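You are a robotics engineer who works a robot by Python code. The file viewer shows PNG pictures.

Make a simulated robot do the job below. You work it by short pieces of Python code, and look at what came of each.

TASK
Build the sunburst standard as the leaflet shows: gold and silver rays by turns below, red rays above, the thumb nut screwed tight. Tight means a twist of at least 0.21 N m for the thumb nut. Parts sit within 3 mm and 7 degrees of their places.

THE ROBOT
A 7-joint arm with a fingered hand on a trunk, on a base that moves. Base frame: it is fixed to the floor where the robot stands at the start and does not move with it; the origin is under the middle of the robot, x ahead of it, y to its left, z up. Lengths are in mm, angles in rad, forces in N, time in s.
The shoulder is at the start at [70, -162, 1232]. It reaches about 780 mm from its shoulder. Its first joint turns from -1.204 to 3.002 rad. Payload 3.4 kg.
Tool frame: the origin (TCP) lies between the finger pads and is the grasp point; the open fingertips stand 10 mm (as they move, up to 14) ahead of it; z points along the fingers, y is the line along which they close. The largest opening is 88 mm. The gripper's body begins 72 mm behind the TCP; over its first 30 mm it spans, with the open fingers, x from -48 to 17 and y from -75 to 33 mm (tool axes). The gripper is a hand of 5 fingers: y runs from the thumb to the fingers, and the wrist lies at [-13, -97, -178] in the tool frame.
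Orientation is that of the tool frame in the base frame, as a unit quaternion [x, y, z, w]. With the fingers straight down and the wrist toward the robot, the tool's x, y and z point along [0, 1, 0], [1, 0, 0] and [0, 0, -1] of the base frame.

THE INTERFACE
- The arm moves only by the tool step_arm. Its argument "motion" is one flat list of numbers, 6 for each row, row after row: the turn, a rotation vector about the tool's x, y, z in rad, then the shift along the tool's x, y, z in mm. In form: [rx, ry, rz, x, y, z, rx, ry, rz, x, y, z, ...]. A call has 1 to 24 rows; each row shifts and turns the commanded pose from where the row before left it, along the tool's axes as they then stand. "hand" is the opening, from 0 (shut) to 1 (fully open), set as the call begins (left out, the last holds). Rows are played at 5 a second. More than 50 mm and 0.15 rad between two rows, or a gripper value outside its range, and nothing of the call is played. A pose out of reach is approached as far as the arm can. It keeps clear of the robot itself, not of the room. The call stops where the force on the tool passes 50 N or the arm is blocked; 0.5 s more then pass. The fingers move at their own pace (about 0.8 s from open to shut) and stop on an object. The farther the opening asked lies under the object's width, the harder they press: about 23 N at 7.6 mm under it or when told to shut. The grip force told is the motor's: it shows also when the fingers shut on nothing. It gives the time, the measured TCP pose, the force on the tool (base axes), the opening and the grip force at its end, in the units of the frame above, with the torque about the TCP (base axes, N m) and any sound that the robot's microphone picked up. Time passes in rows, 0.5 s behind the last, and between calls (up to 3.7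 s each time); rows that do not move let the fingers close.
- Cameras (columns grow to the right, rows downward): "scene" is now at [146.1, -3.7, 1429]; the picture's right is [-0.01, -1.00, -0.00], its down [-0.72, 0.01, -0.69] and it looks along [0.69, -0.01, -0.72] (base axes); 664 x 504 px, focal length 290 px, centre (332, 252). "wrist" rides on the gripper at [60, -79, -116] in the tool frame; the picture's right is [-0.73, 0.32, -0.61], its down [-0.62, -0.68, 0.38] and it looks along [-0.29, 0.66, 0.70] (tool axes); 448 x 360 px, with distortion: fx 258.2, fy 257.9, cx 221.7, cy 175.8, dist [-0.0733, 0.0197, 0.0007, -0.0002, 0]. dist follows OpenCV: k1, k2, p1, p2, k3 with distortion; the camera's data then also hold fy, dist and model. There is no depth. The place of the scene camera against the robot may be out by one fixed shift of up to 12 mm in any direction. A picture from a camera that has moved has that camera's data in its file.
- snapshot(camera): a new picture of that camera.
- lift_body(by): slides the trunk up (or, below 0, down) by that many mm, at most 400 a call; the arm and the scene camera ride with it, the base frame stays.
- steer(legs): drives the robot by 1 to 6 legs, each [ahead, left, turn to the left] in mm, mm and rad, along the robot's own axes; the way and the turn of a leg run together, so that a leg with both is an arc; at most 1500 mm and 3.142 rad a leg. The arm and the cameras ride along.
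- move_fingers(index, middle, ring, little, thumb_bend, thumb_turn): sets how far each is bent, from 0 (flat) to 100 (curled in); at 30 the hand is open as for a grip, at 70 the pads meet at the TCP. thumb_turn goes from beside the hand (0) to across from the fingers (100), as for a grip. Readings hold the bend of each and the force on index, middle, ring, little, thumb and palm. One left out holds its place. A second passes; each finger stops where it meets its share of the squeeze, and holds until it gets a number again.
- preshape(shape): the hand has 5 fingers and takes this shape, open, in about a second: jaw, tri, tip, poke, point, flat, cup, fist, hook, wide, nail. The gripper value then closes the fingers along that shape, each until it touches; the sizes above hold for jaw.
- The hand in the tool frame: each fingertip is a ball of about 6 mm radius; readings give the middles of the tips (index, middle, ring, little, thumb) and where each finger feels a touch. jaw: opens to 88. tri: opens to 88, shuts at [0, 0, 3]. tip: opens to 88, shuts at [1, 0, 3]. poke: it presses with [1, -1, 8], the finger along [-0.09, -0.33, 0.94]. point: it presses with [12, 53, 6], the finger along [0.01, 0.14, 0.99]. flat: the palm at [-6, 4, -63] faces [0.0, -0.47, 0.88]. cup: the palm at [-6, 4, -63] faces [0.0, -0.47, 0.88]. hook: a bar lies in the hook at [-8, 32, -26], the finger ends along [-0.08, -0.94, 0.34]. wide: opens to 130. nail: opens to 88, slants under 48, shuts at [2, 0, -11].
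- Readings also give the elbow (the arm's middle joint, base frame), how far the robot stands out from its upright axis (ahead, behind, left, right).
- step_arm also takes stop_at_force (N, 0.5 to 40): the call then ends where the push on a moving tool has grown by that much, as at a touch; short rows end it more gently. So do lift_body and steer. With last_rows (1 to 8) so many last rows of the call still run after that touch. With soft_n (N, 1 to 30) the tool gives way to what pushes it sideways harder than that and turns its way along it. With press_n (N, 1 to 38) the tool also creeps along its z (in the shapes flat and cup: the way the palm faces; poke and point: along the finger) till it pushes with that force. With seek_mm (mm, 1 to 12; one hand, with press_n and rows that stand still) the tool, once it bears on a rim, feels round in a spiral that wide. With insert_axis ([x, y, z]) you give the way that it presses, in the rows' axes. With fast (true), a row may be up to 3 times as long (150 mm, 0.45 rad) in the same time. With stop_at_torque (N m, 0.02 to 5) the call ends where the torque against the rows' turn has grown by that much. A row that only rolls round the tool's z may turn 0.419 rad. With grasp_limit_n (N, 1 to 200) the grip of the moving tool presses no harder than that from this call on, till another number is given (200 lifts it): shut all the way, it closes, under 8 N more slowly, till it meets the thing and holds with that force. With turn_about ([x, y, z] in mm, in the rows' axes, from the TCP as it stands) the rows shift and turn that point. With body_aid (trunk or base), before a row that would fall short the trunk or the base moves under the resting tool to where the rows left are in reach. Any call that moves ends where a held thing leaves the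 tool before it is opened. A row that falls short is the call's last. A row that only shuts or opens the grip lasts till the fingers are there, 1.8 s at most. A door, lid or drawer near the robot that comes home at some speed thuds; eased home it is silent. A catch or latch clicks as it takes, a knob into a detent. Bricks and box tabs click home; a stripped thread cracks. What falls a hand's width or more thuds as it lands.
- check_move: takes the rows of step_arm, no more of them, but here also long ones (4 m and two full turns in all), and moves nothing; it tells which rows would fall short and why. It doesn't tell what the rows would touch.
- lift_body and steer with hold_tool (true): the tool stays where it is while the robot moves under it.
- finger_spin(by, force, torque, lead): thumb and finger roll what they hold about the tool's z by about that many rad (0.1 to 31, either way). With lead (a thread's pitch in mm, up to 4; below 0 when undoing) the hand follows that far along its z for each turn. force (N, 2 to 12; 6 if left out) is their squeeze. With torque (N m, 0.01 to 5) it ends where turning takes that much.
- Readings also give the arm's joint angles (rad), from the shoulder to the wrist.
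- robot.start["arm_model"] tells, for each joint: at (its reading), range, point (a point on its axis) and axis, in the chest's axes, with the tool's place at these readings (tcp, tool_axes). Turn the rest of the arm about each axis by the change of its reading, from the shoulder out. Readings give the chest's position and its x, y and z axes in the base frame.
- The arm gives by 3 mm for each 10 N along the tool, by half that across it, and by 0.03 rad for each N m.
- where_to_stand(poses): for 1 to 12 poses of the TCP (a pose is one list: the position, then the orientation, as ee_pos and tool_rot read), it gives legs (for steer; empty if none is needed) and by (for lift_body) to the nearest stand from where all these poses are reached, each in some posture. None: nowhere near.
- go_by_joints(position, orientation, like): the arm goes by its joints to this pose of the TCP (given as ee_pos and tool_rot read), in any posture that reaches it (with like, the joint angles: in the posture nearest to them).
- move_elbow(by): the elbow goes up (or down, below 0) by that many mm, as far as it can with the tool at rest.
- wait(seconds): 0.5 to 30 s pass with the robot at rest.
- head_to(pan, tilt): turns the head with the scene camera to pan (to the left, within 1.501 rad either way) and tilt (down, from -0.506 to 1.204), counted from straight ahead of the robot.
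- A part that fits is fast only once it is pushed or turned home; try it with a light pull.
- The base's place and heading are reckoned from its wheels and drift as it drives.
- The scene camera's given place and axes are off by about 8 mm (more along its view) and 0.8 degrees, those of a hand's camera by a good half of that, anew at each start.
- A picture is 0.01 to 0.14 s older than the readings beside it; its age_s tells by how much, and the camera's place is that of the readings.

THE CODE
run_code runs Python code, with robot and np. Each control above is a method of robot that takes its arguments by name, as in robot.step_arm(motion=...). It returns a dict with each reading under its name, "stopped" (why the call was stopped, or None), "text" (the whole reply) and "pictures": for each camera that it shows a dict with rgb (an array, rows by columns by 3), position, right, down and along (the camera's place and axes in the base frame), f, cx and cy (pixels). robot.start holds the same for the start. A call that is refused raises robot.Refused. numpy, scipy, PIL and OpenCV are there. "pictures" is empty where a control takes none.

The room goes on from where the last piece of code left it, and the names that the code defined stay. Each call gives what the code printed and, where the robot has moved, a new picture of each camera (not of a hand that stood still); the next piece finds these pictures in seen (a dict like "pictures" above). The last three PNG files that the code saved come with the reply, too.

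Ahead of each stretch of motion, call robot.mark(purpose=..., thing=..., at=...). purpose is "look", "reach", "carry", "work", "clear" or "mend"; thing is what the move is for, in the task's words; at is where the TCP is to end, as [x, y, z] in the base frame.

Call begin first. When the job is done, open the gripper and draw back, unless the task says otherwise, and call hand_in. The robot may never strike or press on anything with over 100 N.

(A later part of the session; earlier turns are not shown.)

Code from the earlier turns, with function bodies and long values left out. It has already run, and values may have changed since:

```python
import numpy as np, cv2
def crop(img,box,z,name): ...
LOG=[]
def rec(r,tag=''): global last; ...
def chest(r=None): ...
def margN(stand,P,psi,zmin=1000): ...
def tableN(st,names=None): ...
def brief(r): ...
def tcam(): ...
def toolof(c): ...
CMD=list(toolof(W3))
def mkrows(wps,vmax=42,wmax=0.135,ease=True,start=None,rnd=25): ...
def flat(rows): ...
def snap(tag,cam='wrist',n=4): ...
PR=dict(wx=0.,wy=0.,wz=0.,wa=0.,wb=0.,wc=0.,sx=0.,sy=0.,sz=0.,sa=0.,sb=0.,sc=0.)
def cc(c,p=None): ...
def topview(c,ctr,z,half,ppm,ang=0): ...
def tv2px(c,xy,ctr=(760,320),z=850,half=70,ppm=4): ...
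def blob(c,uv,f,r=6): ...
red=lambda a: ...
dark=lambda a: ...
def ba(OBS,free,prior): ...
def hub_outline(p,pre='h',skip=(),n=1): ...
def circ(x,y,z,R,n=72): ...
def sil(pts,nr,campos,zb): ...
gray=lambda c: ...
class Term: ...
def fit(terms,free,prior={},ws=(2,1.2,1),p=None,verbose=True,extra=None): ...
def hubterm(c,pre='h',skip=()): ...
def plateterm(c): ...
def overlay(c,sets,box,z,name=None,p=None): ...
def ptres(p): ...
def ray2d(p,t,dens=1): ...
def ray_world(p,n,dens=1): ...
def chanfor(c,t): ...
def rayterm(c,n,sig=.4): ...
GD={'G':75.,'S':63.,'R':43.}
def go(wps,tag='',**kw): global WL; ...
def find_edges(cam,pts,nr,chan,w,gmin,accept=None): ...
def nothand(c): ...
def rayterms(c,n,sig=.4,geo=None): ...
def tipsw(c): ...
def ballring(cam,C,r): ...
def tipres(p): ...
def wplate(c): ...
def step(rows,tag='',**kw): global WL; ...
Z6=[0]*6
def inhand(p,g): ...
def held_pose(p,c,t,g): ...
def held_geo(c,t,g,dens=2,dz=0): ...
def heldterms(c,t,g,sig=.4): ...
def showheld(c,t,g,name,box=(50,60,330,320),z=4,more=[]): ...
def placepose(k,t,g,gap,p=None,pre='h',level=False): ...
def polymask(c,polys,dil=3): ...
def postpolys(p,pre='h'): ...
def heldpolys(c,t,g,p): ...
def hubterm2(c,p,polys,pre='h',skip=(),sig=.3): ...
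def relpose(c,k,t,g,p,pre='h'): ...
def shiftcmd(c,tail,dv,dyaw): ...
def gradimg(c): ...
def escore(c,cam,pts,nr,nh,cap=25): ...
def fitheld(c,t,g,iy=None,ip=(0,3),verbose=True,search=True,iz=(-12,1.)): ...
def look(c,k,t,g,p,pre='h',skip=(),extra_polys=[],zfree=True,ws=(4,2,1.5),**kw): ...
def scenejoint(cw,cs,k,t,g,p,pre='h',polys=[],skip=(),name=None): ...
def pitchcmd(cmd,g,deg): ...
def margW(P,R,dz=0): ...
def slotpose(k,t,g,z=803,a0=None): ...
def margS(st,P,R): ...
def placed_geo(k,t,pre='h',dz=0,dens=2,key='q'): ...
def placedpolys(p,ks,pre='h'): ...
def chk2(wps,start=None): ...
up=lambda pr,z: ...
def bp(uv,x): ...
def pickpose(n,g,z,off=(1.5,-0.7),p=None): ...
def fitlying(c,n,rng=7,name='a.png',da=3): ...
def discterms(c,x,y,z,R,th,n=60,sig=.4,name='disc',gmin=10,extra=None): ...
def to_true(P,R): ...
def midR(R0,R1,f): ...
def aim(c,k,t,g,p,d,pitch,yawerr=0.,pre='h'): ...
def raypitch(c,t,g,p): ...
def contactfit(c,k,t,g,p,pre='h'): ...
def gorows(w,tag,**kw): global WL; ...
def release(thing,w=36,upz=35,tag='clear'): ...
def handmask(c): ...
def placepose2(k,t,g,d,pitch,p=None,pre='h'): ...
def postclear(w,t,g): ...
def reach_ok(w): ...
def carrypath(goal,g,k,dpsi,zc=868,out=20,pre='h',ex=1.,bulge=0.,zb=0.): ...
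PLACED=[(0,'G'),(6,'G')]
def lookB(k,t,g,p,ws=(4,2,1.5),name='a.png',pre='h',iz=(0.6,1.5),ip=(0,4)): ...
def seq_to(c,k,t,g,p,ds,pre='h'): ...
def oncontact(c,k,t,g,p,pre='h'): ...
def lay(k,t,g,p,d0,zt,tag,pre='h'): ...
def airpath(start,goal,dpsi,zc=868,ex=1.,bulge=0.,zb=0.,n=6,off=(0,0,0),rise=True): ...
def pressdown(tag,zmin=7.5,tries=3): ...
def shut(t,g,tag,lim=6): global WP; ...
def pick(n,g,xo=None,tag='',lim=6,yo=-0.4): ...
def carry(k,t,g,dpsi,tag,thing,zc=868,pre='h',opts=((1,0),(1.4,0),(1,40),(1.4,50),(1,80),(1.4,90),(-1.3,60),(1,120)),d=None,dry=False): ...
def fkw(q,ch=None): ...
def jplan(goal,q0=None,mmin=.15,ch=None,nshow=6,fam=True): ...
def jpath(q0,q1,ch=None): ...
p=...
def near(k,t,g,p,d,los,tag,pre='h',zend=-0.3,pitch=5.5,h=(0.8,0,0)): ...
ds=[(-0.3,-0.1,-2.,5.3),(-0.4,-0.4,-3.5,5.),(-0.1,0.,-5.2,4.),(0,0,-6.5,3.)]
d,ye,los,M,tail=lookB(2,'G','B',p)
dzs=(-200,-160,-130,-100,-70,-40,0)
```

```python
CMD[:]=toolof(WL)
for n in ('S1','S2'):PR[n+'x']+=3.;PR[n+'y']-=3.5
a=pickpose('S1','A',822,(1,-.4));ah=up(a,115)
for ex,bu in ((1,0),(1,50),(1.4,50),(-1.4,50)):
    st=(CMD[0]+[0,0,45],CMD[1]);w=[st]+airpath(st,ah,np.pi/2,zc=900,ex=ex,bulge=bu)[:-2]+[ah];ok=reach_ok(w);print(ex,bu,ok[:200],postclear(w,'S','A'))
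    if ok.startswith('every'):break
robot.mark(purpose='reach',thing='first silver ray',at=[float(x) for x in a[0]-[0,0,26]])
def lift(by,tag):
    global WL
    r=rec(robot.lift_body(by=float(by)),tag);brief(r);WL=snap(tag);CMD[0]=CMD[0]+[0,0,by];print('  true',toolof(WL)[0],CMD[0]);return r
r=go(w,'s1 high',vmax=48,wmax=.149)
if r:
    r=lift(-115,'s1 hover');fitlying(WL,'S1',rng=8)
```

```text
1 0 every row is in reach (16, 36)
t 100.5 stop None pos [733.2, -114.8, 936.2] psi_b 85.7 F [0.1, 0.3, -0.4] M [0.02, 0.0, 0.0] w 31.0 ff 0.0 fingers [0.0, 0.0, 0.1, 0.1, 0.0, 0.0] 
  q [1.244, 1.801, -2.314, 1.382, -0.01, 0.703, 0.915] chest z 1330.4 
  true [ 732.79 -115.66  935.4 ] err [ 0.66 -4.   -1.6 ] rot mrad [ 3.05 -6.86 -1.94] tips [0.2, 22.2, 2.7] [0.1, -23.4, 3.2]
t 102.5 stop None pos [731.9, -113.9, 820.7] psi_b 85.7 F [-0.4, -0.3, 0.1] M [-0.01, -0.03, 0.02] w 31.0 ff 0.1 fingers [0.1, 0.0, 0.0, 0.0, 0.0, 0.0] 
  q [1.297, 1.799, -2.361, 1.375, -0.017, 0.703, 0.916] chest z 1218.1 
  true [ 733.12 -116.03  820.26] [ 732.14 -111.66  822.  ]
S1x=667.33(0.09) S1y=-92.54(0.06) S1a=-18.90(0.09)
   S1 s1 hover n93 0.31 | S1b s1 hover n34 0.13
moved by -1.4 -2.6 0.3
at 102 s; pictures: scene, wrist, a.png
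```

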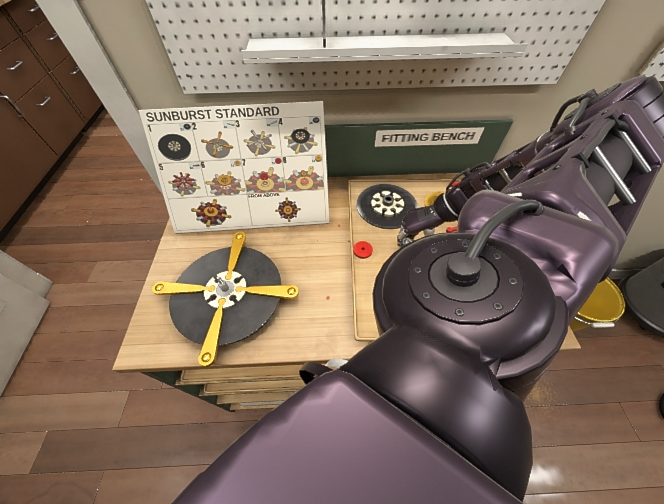

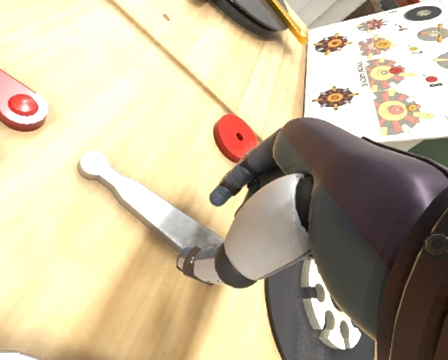

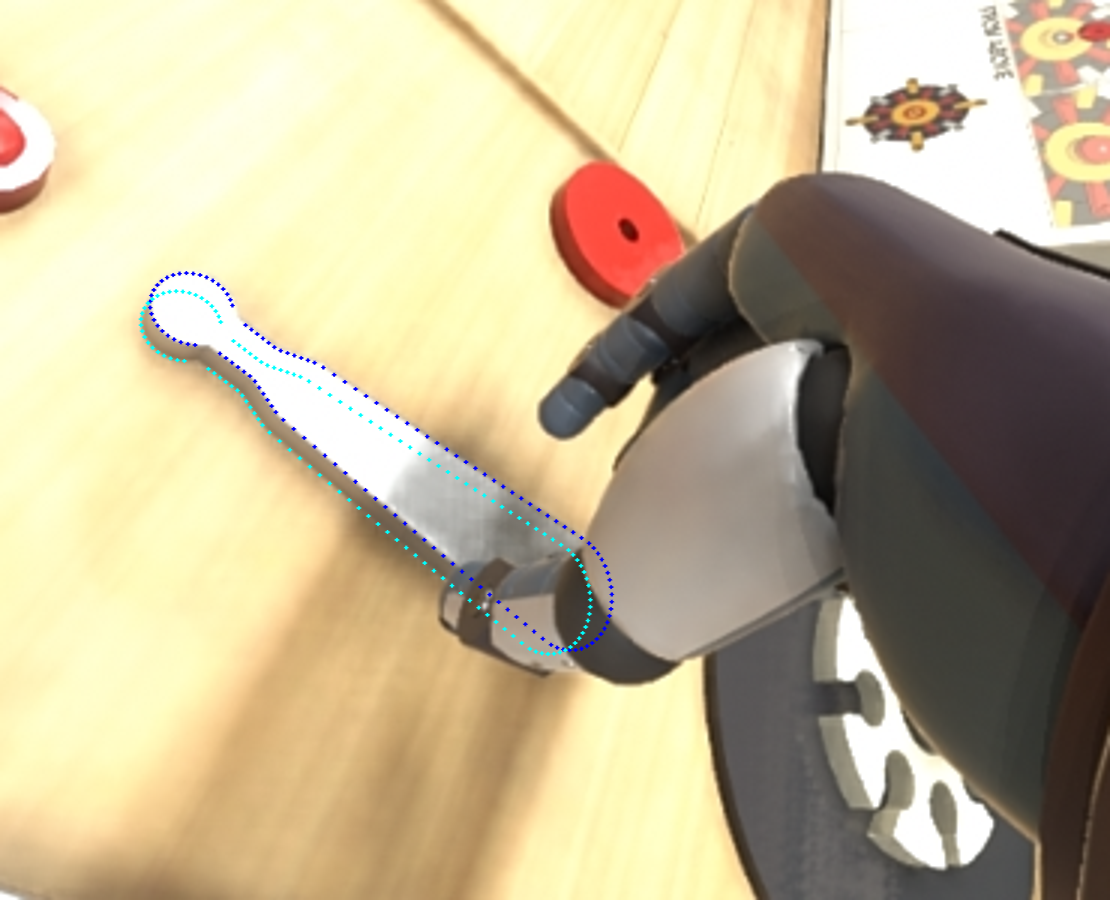

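```python
r=pick('S1','A',tag='s1')
if r:
    PR.update(hx=752.,hy=332.,hz=817.,ha=-18.8)
    w=carry(1,'S','A',np.pi/4,'s1','first silver ray',zc=868,dry=True)
```

```text
t 103.5 stop None pos [729.5, -113.2, 797.2] psi_b 86.7 F [-1.0, 0.5, -0.5] M [0.03, -0.01, -0.01] w 31.0 ff 0.1 fingers [0.1, 0.0, 0.0, 0.0, 0.1, 0.1] 
  q [1.279, 1.695, -2.489, 1.312, 0.213, 0.716, 0.742] chest z 1218.2 
  true [ 730.97 -113.4   798.17] tips [0.2, 22.2, 2.7] [0.1, -23.4, 3.2]
  err [ 1.1  -3.91 -0.57]
t 104.3 stop None pos [730.7, -113.3, 796.7] psi_b 86.4 F [-0.3, 0.3, 2.1] M [-0.04, 0.04, -0.01] w 30.9 ff 0.0 fingers [0.8, 0.1, 0.0, 0.1, 0.9, 0.1] 
  q [1.283, 1.686, -2.505, 1.306, 0.232, 0.721, 0.73] chest z 1218.2 
  true [ 731.92 -112.9   796.68] tips [0.2, 22.2, 2.7] [0.1, -23.4, 3.2]
[[3.5, 24.4, 10.2], None, None, None, [3.1, -25.8, 10.1]] [0.16, 0.01, 0.74]
t 105.7 stop None pos [730.8, -113.1, 797.1] psi_b 86.7 F [0.0, 0.5, -0.2] M [-0.01, 0.0, 0.0] w 15.8 ff 6.0 fingers [6.7, 0.0, 0.0, 0.0, 6.7, 0.1] 
  q [1.279, 1.689, -2.496, 1.309, 0.222, 0.717, 0.737] chest z 1218.0 
  true [ 732.14 -112.64  797.16] tips [-0.1, 14.4, 4.2] [-0.5, -15.2, 2.8]
[[-0.5, 10.4, 2.7], None, None, None, [0.1, -10.7, 2.2]]
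ix=0.30(0.14) iy=-0.55(0.33) iz=1.65(0.54) ia=-0.29(0.40) ip=-0.18(0.65) ir=-1.13(0.40)
   top s1 shut n77 0.22 | bot s1 shut n31 0.22
1 0 16 32 every row is in reach
at 106 s; pictures: scene, wrist, a.png
```

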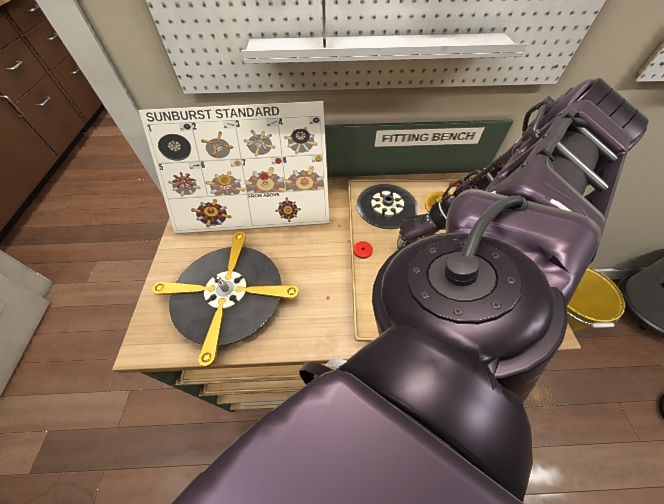

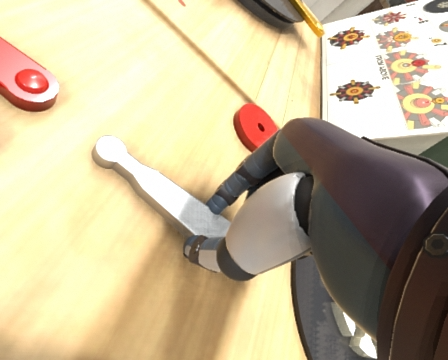

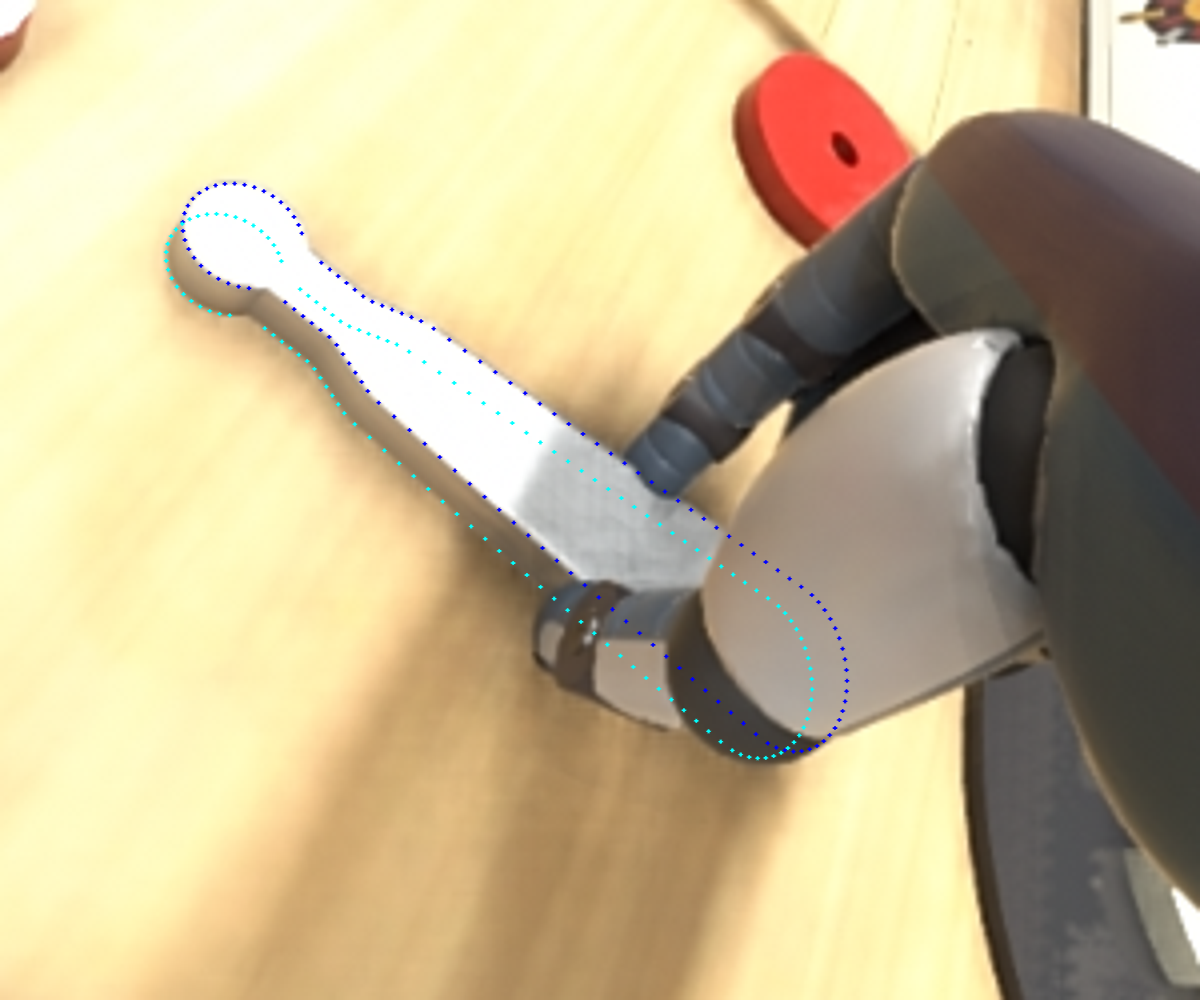

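```python
robot.mark(purpose='carry',thing='first silver ray',at=[float(x) for x in w[-1][0]-[0,0,20]])
r=go(w,'s1 over',vmax=46,wmax=.149,rnd=20)
if r:p=dict(PR);d,ye,los,M,tail=lookB(1,'S','A',p,ws=(8,5,3,1.5),iz=(1.4,1.),ip=(0,1.5))
```

```text
t 109.8 stop None pos [840.6, 369.0, 840.2] psi_b 131.2 F [0.3, -0.2, 0.2] M [0.02, 0.03, 0.0] w 15.9 ff 6.2 fingers [6.5, 0.0, 0.1, 0.1, 6.5, 0.1] 
  q [1.166, 0.705, -1.548, 1.005, -1.031, 0.916, 1.7] chest z 1216.4 
  true [842.75 368.33 840.67] err [ 1.22 -4.06  0.08] rot mrad [ 1.9   3.33 -6.97] tips [-0.1, 14.3, 3.4] [-0.5, -15.2, 2.8]
ix=0.19(0.13) iy=-0.44(0.31) iz=2.04(0.49) ia=0.40(0.39) ip=-1.17(0.67) ir=-2.36(0.41)
   top s1 over n65 0.20 | bot s1 over n28 0.22
hx=754.51(0.05) hy=333.10(0.04) ha=-18.70(0.04) hz=817.14(0.09)
   hub s1 over n139 0.17
tail-key [-1.1  -8.47  6.58] yaw 0.18 los [-0.01  0.59 -1.  ] hits at [-1.19 -4.59  0.  ]
pitch 5.9
at 110 s; pictures: scene, wrist, a.png
```

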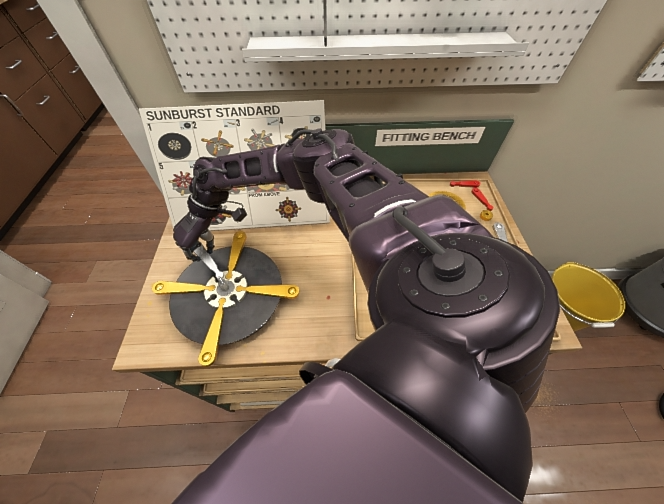

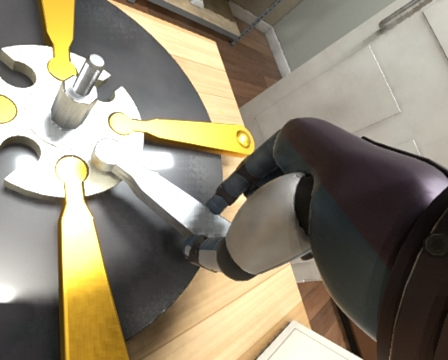

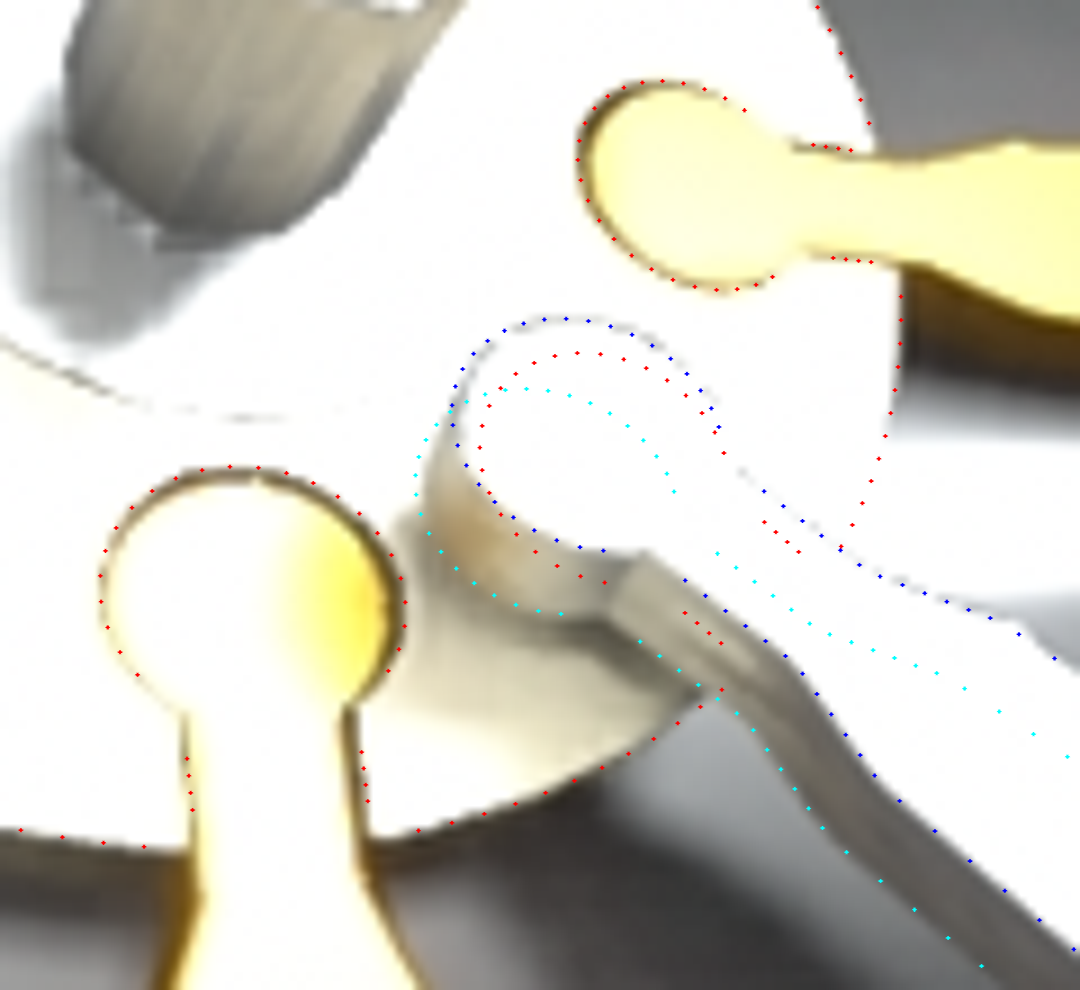

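```python
r=near(1,'S','A',p,d,los,'s1',zend=-0.3,h=(0.4,0,0))
d,ye,los,M,tail=lookB(1,'S','A',p,iz=(1.7,.7),ip=(0,2))
```

```text
t 111.0 stop None pos [839.8, 378.4, 834.2] psi_b 131.2 F [0.5, 0.0, -0.5] M [0.0, 0.0, 0.04] w 15.9 ff 6.3 fingers [6.4, 0.1, 0.0, 0.0, 6.5, 0.0] 
  q [1.157, 0.665, -1.543, 0.955, -1.026, 0.916, 1.684] chest z 1216.4 
  true [842.15 378.17 833.67] tips [-0.1, 14.3, 3.4] [-0.5, -15.2, 2.8]
  err [ 2.93 -2.49  0.39]
ix=0.13(0.15) iy=-0.58(0.28) iz=1.80(0.45) ia=0.83(0.44) ip=0.13(0.77) ir=-1.59(0.45)
   top s1 near n53 0.21 | bot s1 near n33 0.36
hx=754.49(0.04) hy=333.45(0.05) ha=-18.61(0.06) hz=816.98(0.09)
   hub s1 near n96 0.25
tail-key [ 2.33 -0.36  1.42] yaw 0.59 los [-0.02  0.59 -1.  ] hits at [2.3  0.49 0.  ]
pitch 4.6
at 111 s; pictures: scene, wrist, a.png
```

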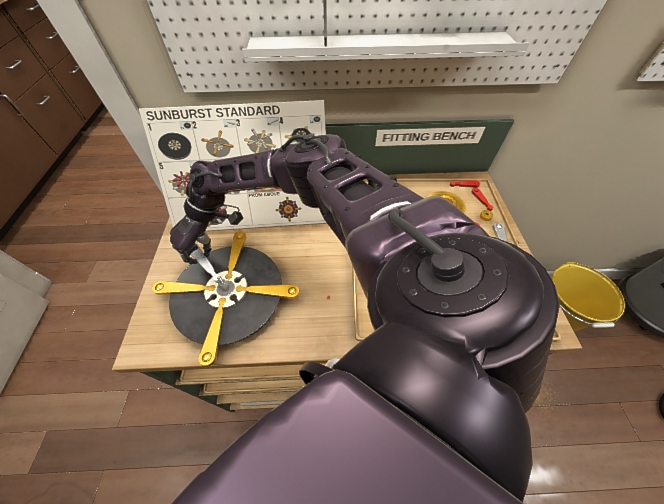

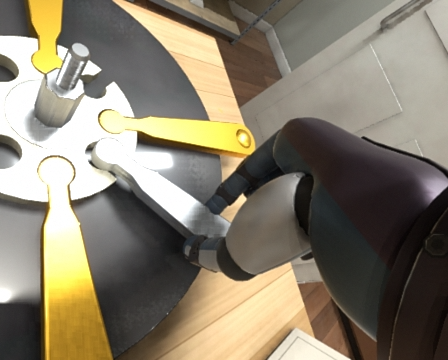

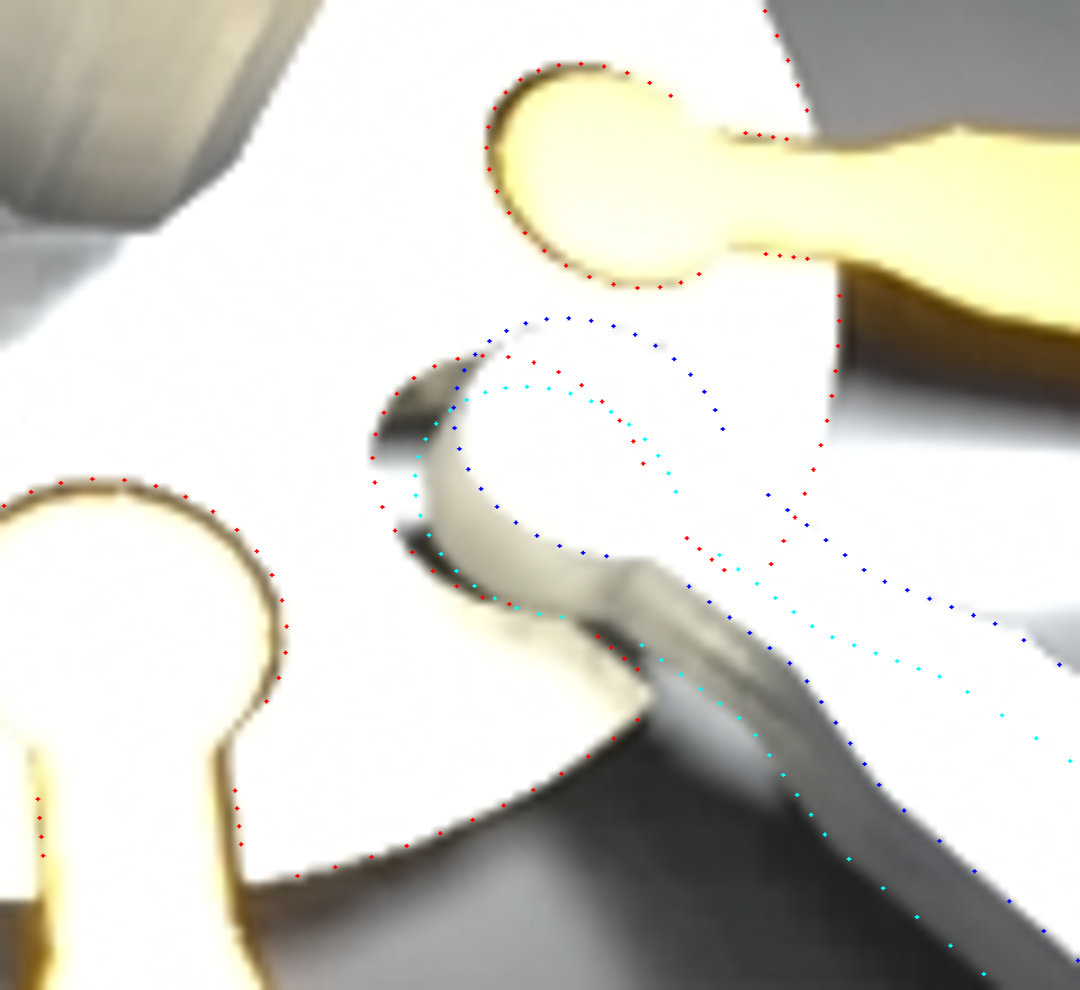

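```python
def insert(k,t,g,p,tag,pre='h',contact=True,pitch=None,deep=-6.5):
    q=oncontact(WL,k,t,g,p,pre) if contact else p
    d=relpose(WL,k,t,g,q,pre)[0];pt0=raypitch(WL,t,g,q);pt=max(pt0,4.) if pitch is None else pitch
    e=d[:2];n=np.linalg.norm(e);u=-e/max(n,1e-6);over=min(1.1,.5+.3*n);end=u*over
    m=max(2,int(np.ceil((n+over)/1.3)));ds=[];z=min(d[2],0.3)
    for i in range(1,m+1):
        z-=0.55 if m>4 else .8;xy=e+(end-e)*i/m;ds.append([xy[0],xy[1],z,pt0+(pt-pt0)*i/m])
    pp=np.array([-u[1],u[0]]);rest=(deep-z)/3
    for xy,f in ((u*.3+pp*.6,1),(-pp*.5,2),(np.zeros(2),3)):ds.append([xy[0],xy[1],z+rest*f,pt-(pt-3)*f/3])
    return gorows(seq_to(WL,k,t,g,q,ds,pre),tag+' in')
r=insert(1,'S','A',p,'s1')
d,ye,los,M,tail=lookB(1,'S','A',p,iz=(1.7,.7),ip=(0,2))
```

```text
on contact [2.31 0.25 0.4 ]
t 112.7 stop None pos [837.1, 377.5, 825.5] psi_b 130.8 F [0.7, 0.1, 0.9] M [0.0, -0.01, -0.03] w 15.0 ff 6.1 fingers [6.4, 0.0, 0.1, 0.0, 6.2, 0.1] 
  q [1.141, 0.635, -1.538, 0.894, -1.007, 0.944, 1.667] chest z 1216.4 
  true [839.82 378.8  826.62] tips [-0.1, 14.3, 3.4] [1.3, -15.9, 3.4]
  err [ 1.89 -0.19  2.07]
ix=0.65(0.12) iy=-0.99(0.29) iz=1.36(0.43) ia=-3.18(0.38) ip=3.90(0.59) ir=-1.37(0.40)
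   top s1 in n63 0.20 | bot s1 in n32 0.28
hx=754.22(0.04) hy=334.35(0.04) ha=-18.72(0.05) hz=818.61(0.08)
   hub s1 in n123 0.23
tail-key [-1.13  5.26 -0.24] yaw -3.81 los [-0.06  0.66 -1.  ] hits at [-1.12  5.1   0.  ]
pitch -1.2
at 113 s; pictures: scene, wrist, a.png
```

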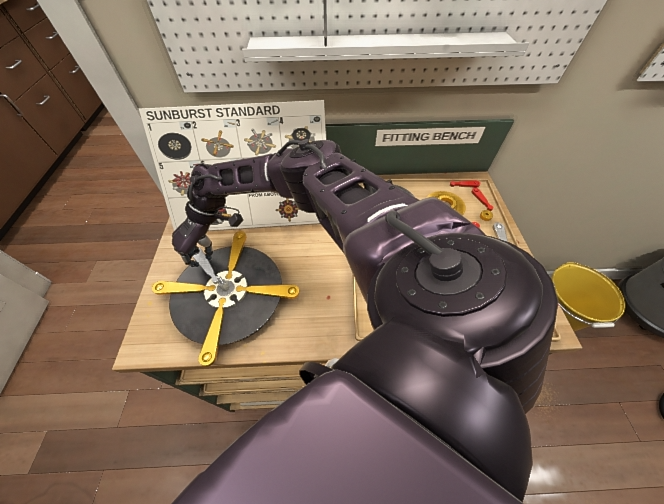

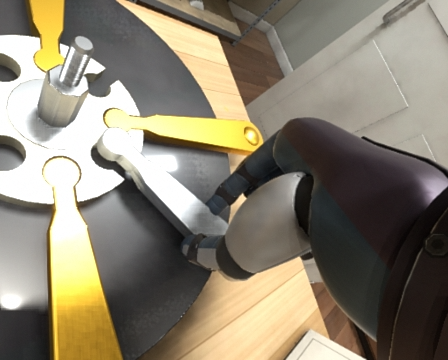

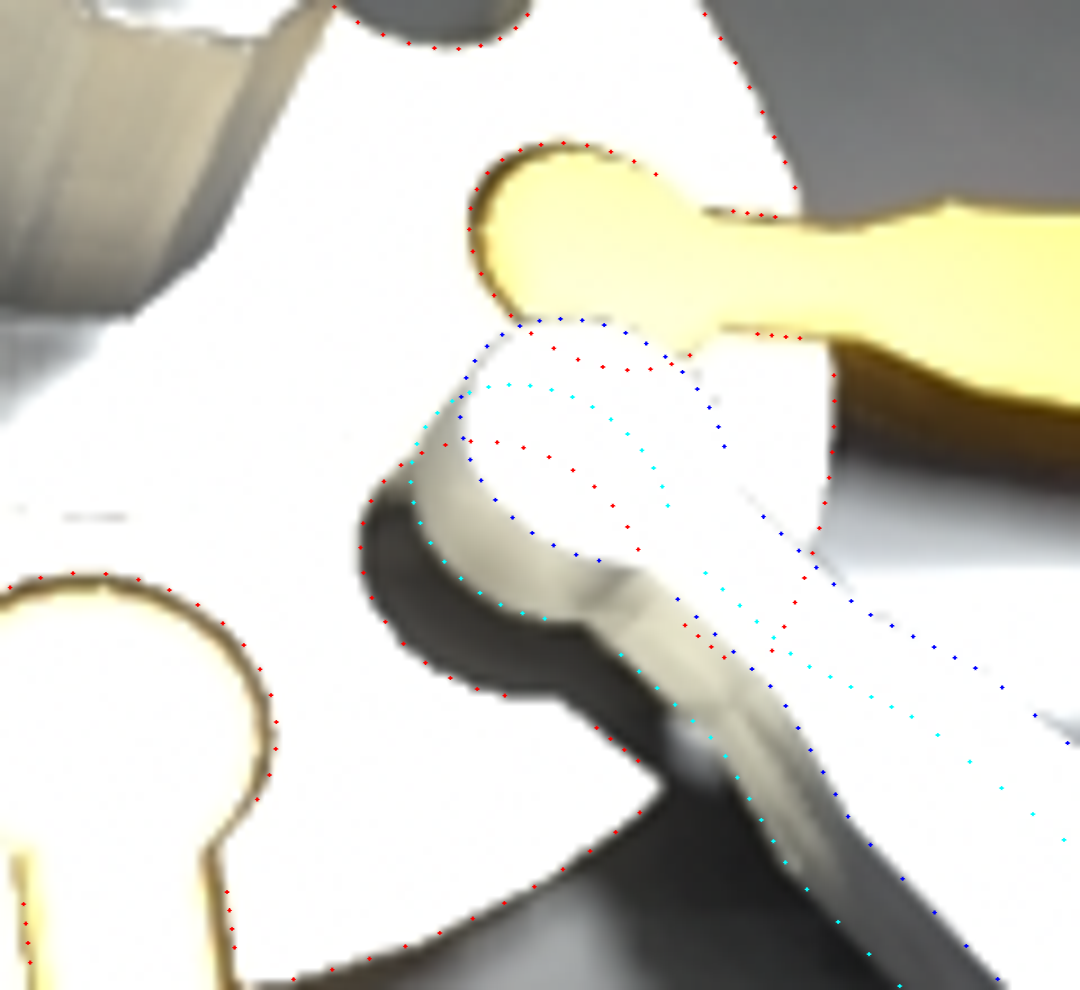

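```python
r=insert(1,'S','A',p,'s1b',pitch=3.5)
d,ye,los,M,tail=lookB(1,'S','A',p,iz=(1.5,.7),ip=(3,3))
```

```text
on contact [-1.1  4.9  0.3]
t 114.8 stop None pos [839.2, 377.0, 822.8] psi_b 134.7 F [-1.1, -0.1, -0.9] M [0.0, 0.0, -0.01] w 13.8 ff 5.6 fingers [6.5, 0.1, 0.0, 0.0, 6.2, 0.0] 
  q [1.129, 0.658, -1.531, 0.944, -1.033, 0.904, 1.597] chest z 1216.4 
  true [841.05 377.05 822.74] tips [0.7, 14.1, 4.4] [1.3, -15.9, 3.4]
  err [ 2.55 -1.72  0.18]
ix=0.80(0.12) iy=-0.81(0.29) iz=1.67(0.43) ia=-2.21(0.51) ip=7.01(0.77) ir=-1.10(0.45)
   top s1b in n54 0.14 | bot s1b in n20 0.17
hx=754.01(0.04) hy=333.12(0.04) ha=-18.71(0.05) hz=816.71(0.07)
   hub s1b in n125 0.26
tail-key [ 0.04 -1.1  -4.27] yaw 0.84 los [-0.02  0.65 -1.  ] hits at [ 0.14 -3.89  0.  ]
pitch 0.3
at 115 s; pictures: scene, wrist, a.png
```

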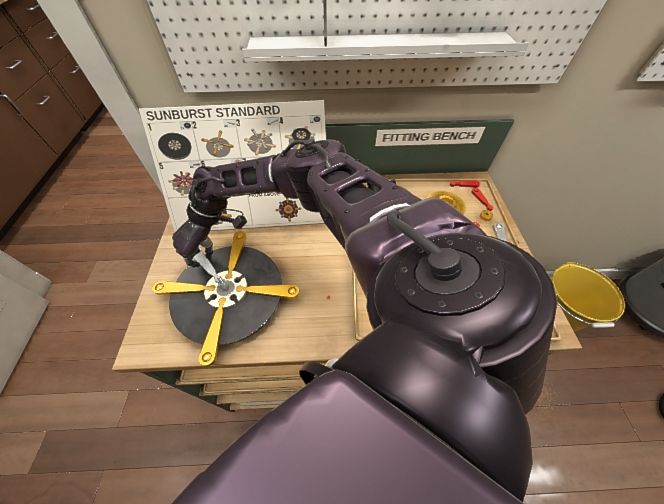

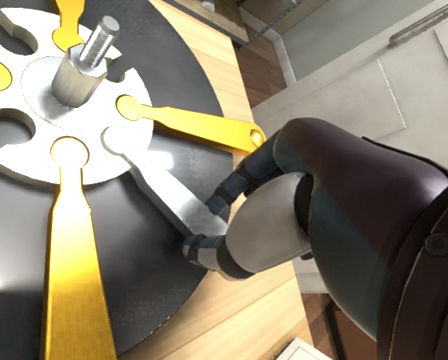

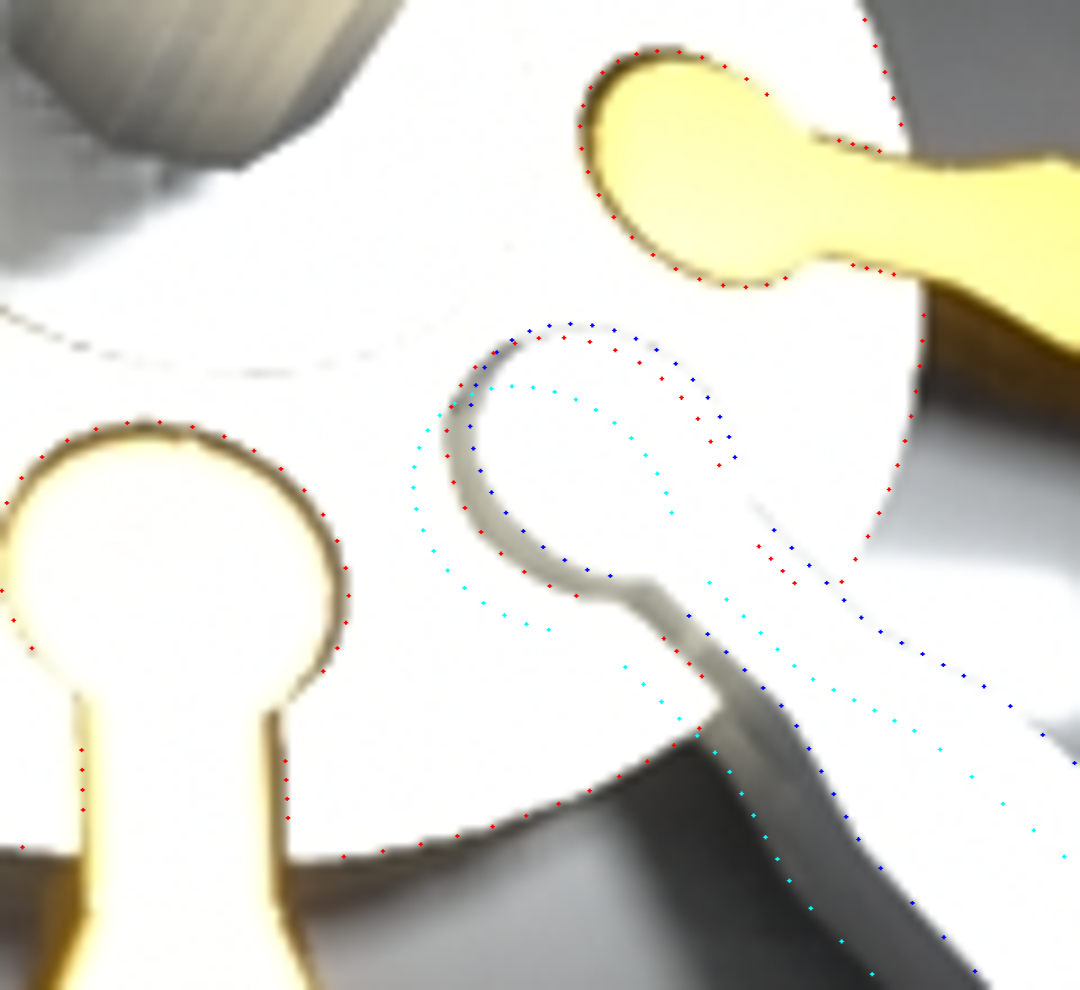

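```python
def lay(k,t,g,p,d0,zt,tag,pre='h'):
    z0=toolof(WL)[0][2];w=aim(WL,k,t,g,p,d0,0.,0.,pre)
    w=(np.array([w[0][0],w[0][1],CMD[0][2]+p[pre+'z']+zt-z0]),w[1])
    n=max(2,int(np.ceil(abs(w[0][2]-CMD[0][2])/2.5)))
    r=gorows([(CMD[0]+(w[0]-CMD[0])*f,midR(CMD[1],w[1],f)) for f in np.linspace(0,1,n+1)[1:]],tag);print(r.get('touch'));return r
r=lay(1,'S','A',p,d,2.2,'s1 lay')
r=release('first silver ray',w=31,upz=38,tag='s1 clear');PLACED.append((1,'S'))
crop(WL['rgb'],(0,20,260,280),4,'b.png')
def fetch(n,g,dpsi,tag,thing,zc=868,opts=((1,0),(-1.4,0),(1,50),(-1.4,50),(1.4,50),(1,100)),xo=None,hand=None,rng=8):
    CMD[:]=toolof(WL);xo=(-1. if g=='B' else 1.) if xo is None else xo
    a=pickpose(n,g,821,(xo,-.4))
    for ex,bu in opts:
        w=airpath(CMD,a,dpsi,zc=zc,ex=ex,bulge=bu);rows,out=mkrows(w);cl=handclear(out);ok=reach_ok(w+[up(a,-25)]);print(ex,bu,len(rows),cl,ok[:150])
        if ok.startswith('every') and cl>=22:break
    else:return None
    robot.mark(purpose='reach',thing=thing,at=[float(x) for x in a[0]-[0,0,25]])
    r=go(w,tag+' hover',vmax=48,wmax=.149,hand=hand)
    if r:fitlying(WL,n,rng=rng)
    return r
def handclear(out):
    best=1e9
    for P,R in out:
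        for v in ((0,22,3),(0,-22,3),(0,40,-20),(0,-42,-20),(-38,0,-42),(-38,25,-42),(-10,0,-35),(0,-55,-45),(0,50,-45)):
            q=P+R@np.array(v,float);dz=max(0,q[2]-8-872);best=min(best,np.hypot(np.hypot(q[0]-PR['hx'],q[1]-PR['hy']),dz))
    return round(best)
r=fetch('S2','A',-np.pi/4,'s2','second silver ray')
```

```text
t 115.5 stop None pos [839.1, 375.9, 820.1] psi_b 133.8 F [-0.9, 0.5, -0.5] M [-0.02, -0.02, -0.05] w 13.8 ff 6.4 fingers [6.5, 0.0, 0.0, 0.0, 6.3, 0.0] 
  q [1.124, 0.653, -1.531, 0.932, -1.03, 0.901, 1.6] chest z 1216.4 
  true [840.84 377.62 820.86] tips [0.7, 14.1, 4.4] [1.3, -15.9, 3.4]
  err [ 1.85 -0.3   2.13]
[[-0.1, 9.7, 4.2], None, None, None, [0.1, -10.8, 3.0]]
t 117.7 stop None pos [838.6, 377.1, 856.5] psi_b 133.7 F [-0.5, -0.3, 0.2] M [-0.03, 0.03, -0.01] w 28.0 ff 0.0 fingers [0.0, 0.1, 0.0, 0.0, 0.0, 0.1] 
  q [1.206, 0.628, -1.538, 0.866, -0.991, 1.079, 1.674] chest z 1216.4 
  true [840.89 376.04 855.82] tips [-0.3, 21.2, 4.2] [0.2, -23.0, 3.1]
  err [ 1.9  -1.88 -0.91]
1 0 17 54 every row is in reach
t 121.7 stop None pos [698.5, -202.1, 824.5] psi_b 87.8 F [-0.3, -1.1, -0.2] M [0.0, -0.05, 0.04] w 27.9 ff 0.2 fingers [0.0, 0.1, 0.0, 0.1, 0.0, 0.0] 
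  q [0.997, 1.66, -2.548, 1.042, 0.524, 1.082, 0.499] chest z 1221.0 
  true [ 699.71 -204.82  823.76] err [-4.8  -1.42  2.76] rot mrad [-4.3  -5.2   3.39] tips [-0.3, 21.2, 4.2] [0.2, -23.0, 3.1]
S2x=638.93(0.08) S2y=-186.61(0.06) S2a=-17.33(0.10)
   S2 s2 hover n87 0.34 | S2b s2 hover n29 0.11
moved by -1.6 -3.1 0.3
at 122 s; pictures: scene, wrist, b.png, a.png
```

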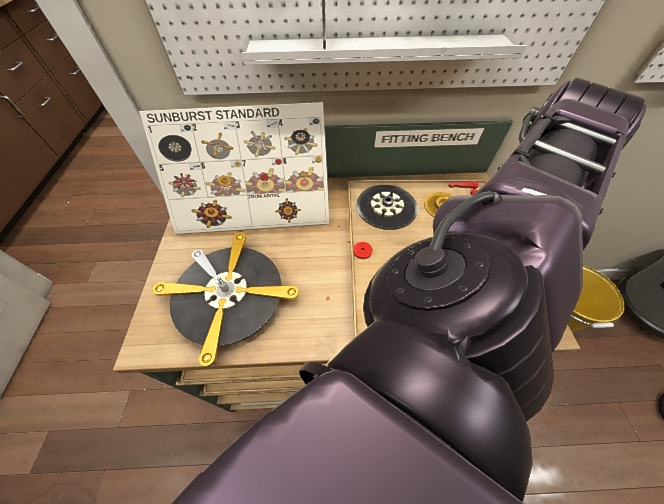

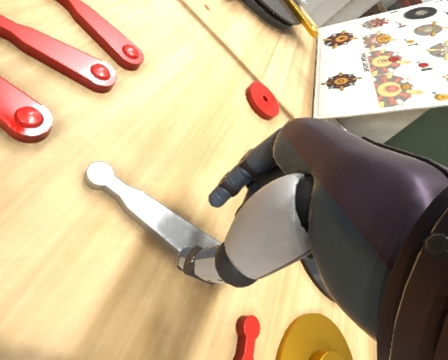

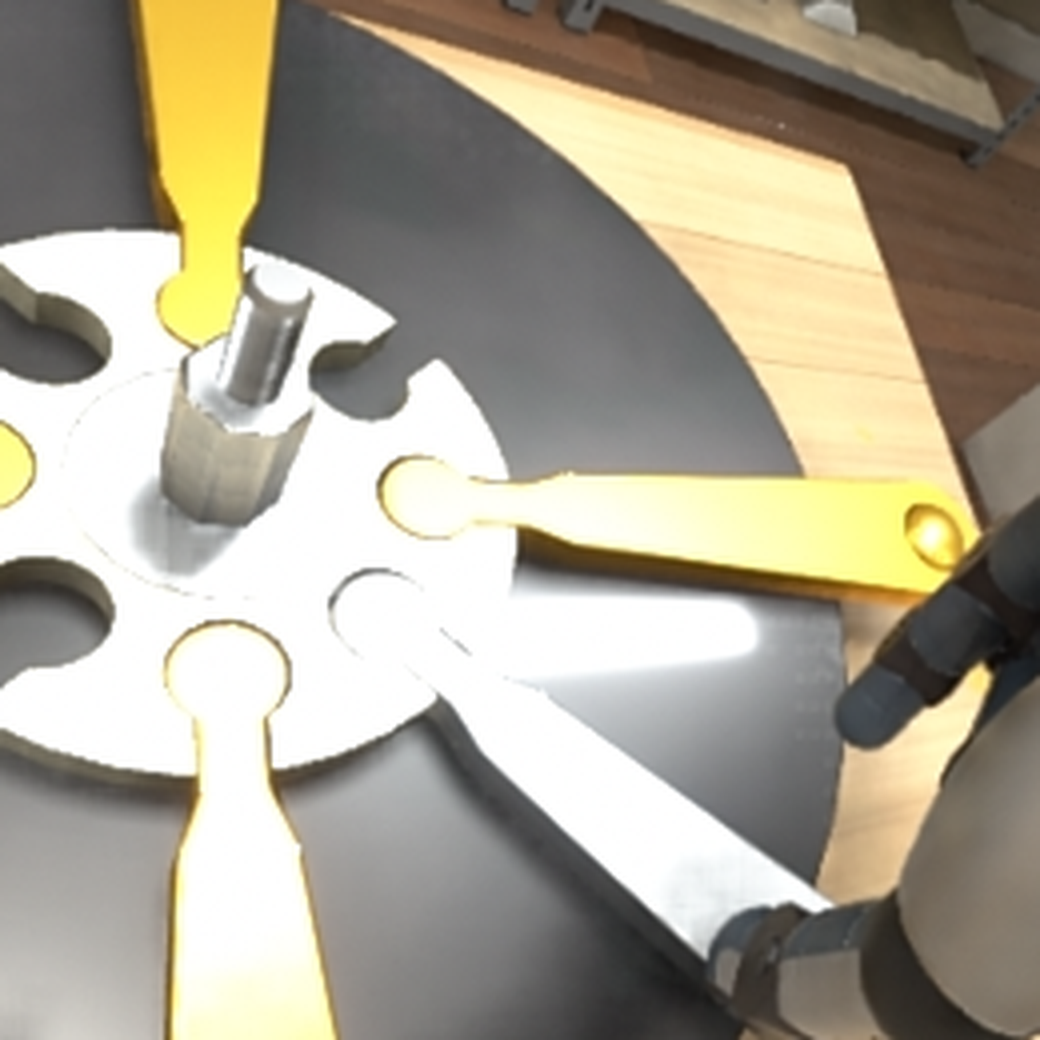

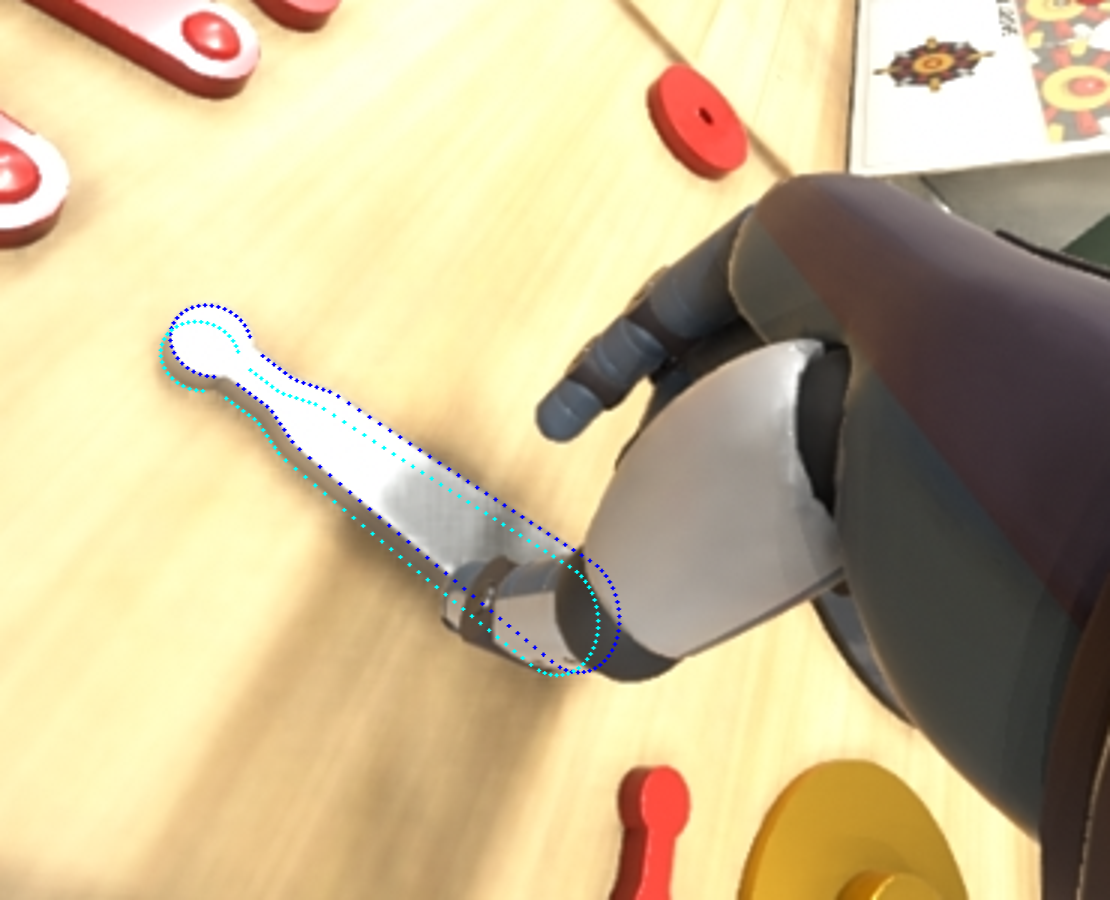

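```python
def shut(t,g,tag,lim=6,w=0.):
    global WP
    r=step([Z6]*4,tag+' shut',press_n=2.5,hand=w/88,grasp_limit_n=lim);print(r.get('touch'),r['bend'])
    CMD[:]=toolof(WL);WP=WL;fitheld(WL,t,g,iz=(1.4,1.2));showheld(WL,t,g,'a.png',(50,90,350,340));return r
def pick(n,g,xo=None,tag='',lim=6,yo=-0.4,w=0.):
    xo=(-1. if g=='B' else 1.) if xo is None else xo
    P,R=pickpose(n,g,796.7,(xo,yo))
    c=to_true(P,R);r=gorows([(CMD[0]+(c[0]-CMD[0])*np.array([fx,fx,fz]),midR(CMD[1],c[1],fx)) for fx,fz in ((.55,.35),(1,.72),(1,.92),(1,1))],tag+' down')
    if r is None:return None
    if not pressdown(tag):print('tips not on the tray');return None
    return shut(n[0],g,tag,lim,w)
print([(t,l['width'],l['bend']) for t,l in LOG if t.startswith(('s1','g3'))])
r=pick('S2','A',tag='s2',lim=14,w=16.5)
```

```text
[('g3 hover', 33.1, [55.0, 93.0, 95.0, 96.0, 56.0, 100.0]), ('g3 down', 33.1, [55.0, 93.0, 95.0, 96.0, 56.0, 100.0]), ('g3 press', 33.4, [55.0, 93.0, 95.0, 96.0, 55.0, 100.0]), ('g3 shut', 18.0, [61.0, 96.0, 97.0, 98.0, 62.0, 100.0]), ('g3 lift', 17.0, [61.0, 100.0, 100.0, 100.0, 63.0, 100.0]), ('g3 over', 17.4, [61.0, 100.0, 100.0, 100.0, 63.0, 100.0]), ('g3 near', 18.2, [62.0, 100.0, 100.0, 100.0, 62.0, 100.0]), ('g3 in', 17.6, [62.0, 100.0, 100.0, 100.0, 63.0, 100.0]), ('g3 lay', 18.9, [62.0, 100.0, 100.0, 100.0, 62.0, 100.0]), ('g3 clear', 33.4, [54.0, 93.0, 95.0, 96.0, 55.0, 100.0]), ('s1 high', 31.0, [55.0, 93.0, 95.0, 96.0, 57.0, 100.0]), ('s1 hover', 31.0, [55.0, 93.0, 95.0, 96.0, 57.0, 100.0]), ('s1 down', 31.0, [55.0, 93.0, 95.0, 96.0, 57.0, 100.0]), ('s1 press', 30.9, [55.0, 93.0, 95.0, 96.0, 57.0, 100.0]), ('s1 shut', 15.8, [62.0, 95.0, 97.0, 98.0, 62.0, 100.0]), ('s1 over', 15.9, [62.0, 100.0, 100.0, 100.0, 62.0, 100.0]), ('s1 near', 15.9, [62.0, 100.0, 100.0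, 100.0, 62.0, 100.0]), ('s1 in', 15.0, [62.0, 100.0, 100.0, 100.0, 63.0, 100.0]), ('s1b in', 13.8, [62.0, 100.0, 100.0, 100.0, 64.0, 100.0]), ('s1 lay', 13.8, [62.0, 100.0, 100.0, 100.0, 64.0, 100.0]), ('s1 clear', 28.0, [55.0, 93.0, 95.0, 96.0, 58.0, 100.0])]
t 123.6 stop None pos [704.8, -204.0, 796.8] psi_b 87.8 F [0.2, 1.2, 0.0] M [-0.05, 0.0, 0.01] w 27.9 ff 0.0 fingers [0.0, 0.0, 0.1, 0.0, 0.0, 0.0] 
  q [0.654, 1.477, -2.484, 0.894, 0.843, 1.211, 0.403] chest z 1220.2 
  true [ 705.89 -204.01  796.91] tips [-0.3, 21.2, 4.2] [0.2, -23.0, 3.1]
  err [-1.92  0.75  2.97]
t 124.6 stop None pos [704.4, -204.5, 796.2] psi_b 87.8 F [-0.2, -0.3, 2.1] M [0.07, 0.0, 0.01] w 30.5 ff 0.1 fingers [2.4, 0.0, 0.0, 0.1, 0.0, 0.0] 
  q [0.642, 1.468, -2.485, 0.881, 0.857, 1.22, 0.403] chest z 1220.3 
  true [ 706.86 -203.93  796.08] tips [-0.3, 21.2, 4.2] [0.1, -21.6, 2.0]
[[2.7, 23.5, 10.0], None, None, None, None] [-0.3, -0.34, 1.4]
t 126.1 stop None pos [704.1, -204.3, 795.8] psi_b 87.8 F [0.3, -0.5, 2.1] M [0.04, -0.05, -0.02] w 18.6 ff 5.3 fingers [12.2, 0.0, 0.1, 0.0, 9.1, 0.1] 
  q [0.642, 1.468, -2.484, 0.883, 0.857, 1.218, 0.401] chest z 1220.3 
  true [ 706.48 -203.78  795.57] tips [-0.5, 13.0, 3.3] [0.3, -16.0, 2.4]
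[[0.2, 11.2, 5.3], None, None, None, [-0.1, -12.0, 2.1]] [63.0, 99.0, 99.0, 100.0, 60.0, 100.0]
ix=3.04(0.13) iy=-1.63(0.32) iz=1.24(0.53) ia=1.75(0.40) ip=1.32(0.65) ir=-0.22(0.41)
   top s2 shut n78 0.19 | bot s2 shut n31 0.25
at 126 s; pictures: scene, wrist, a.png
```

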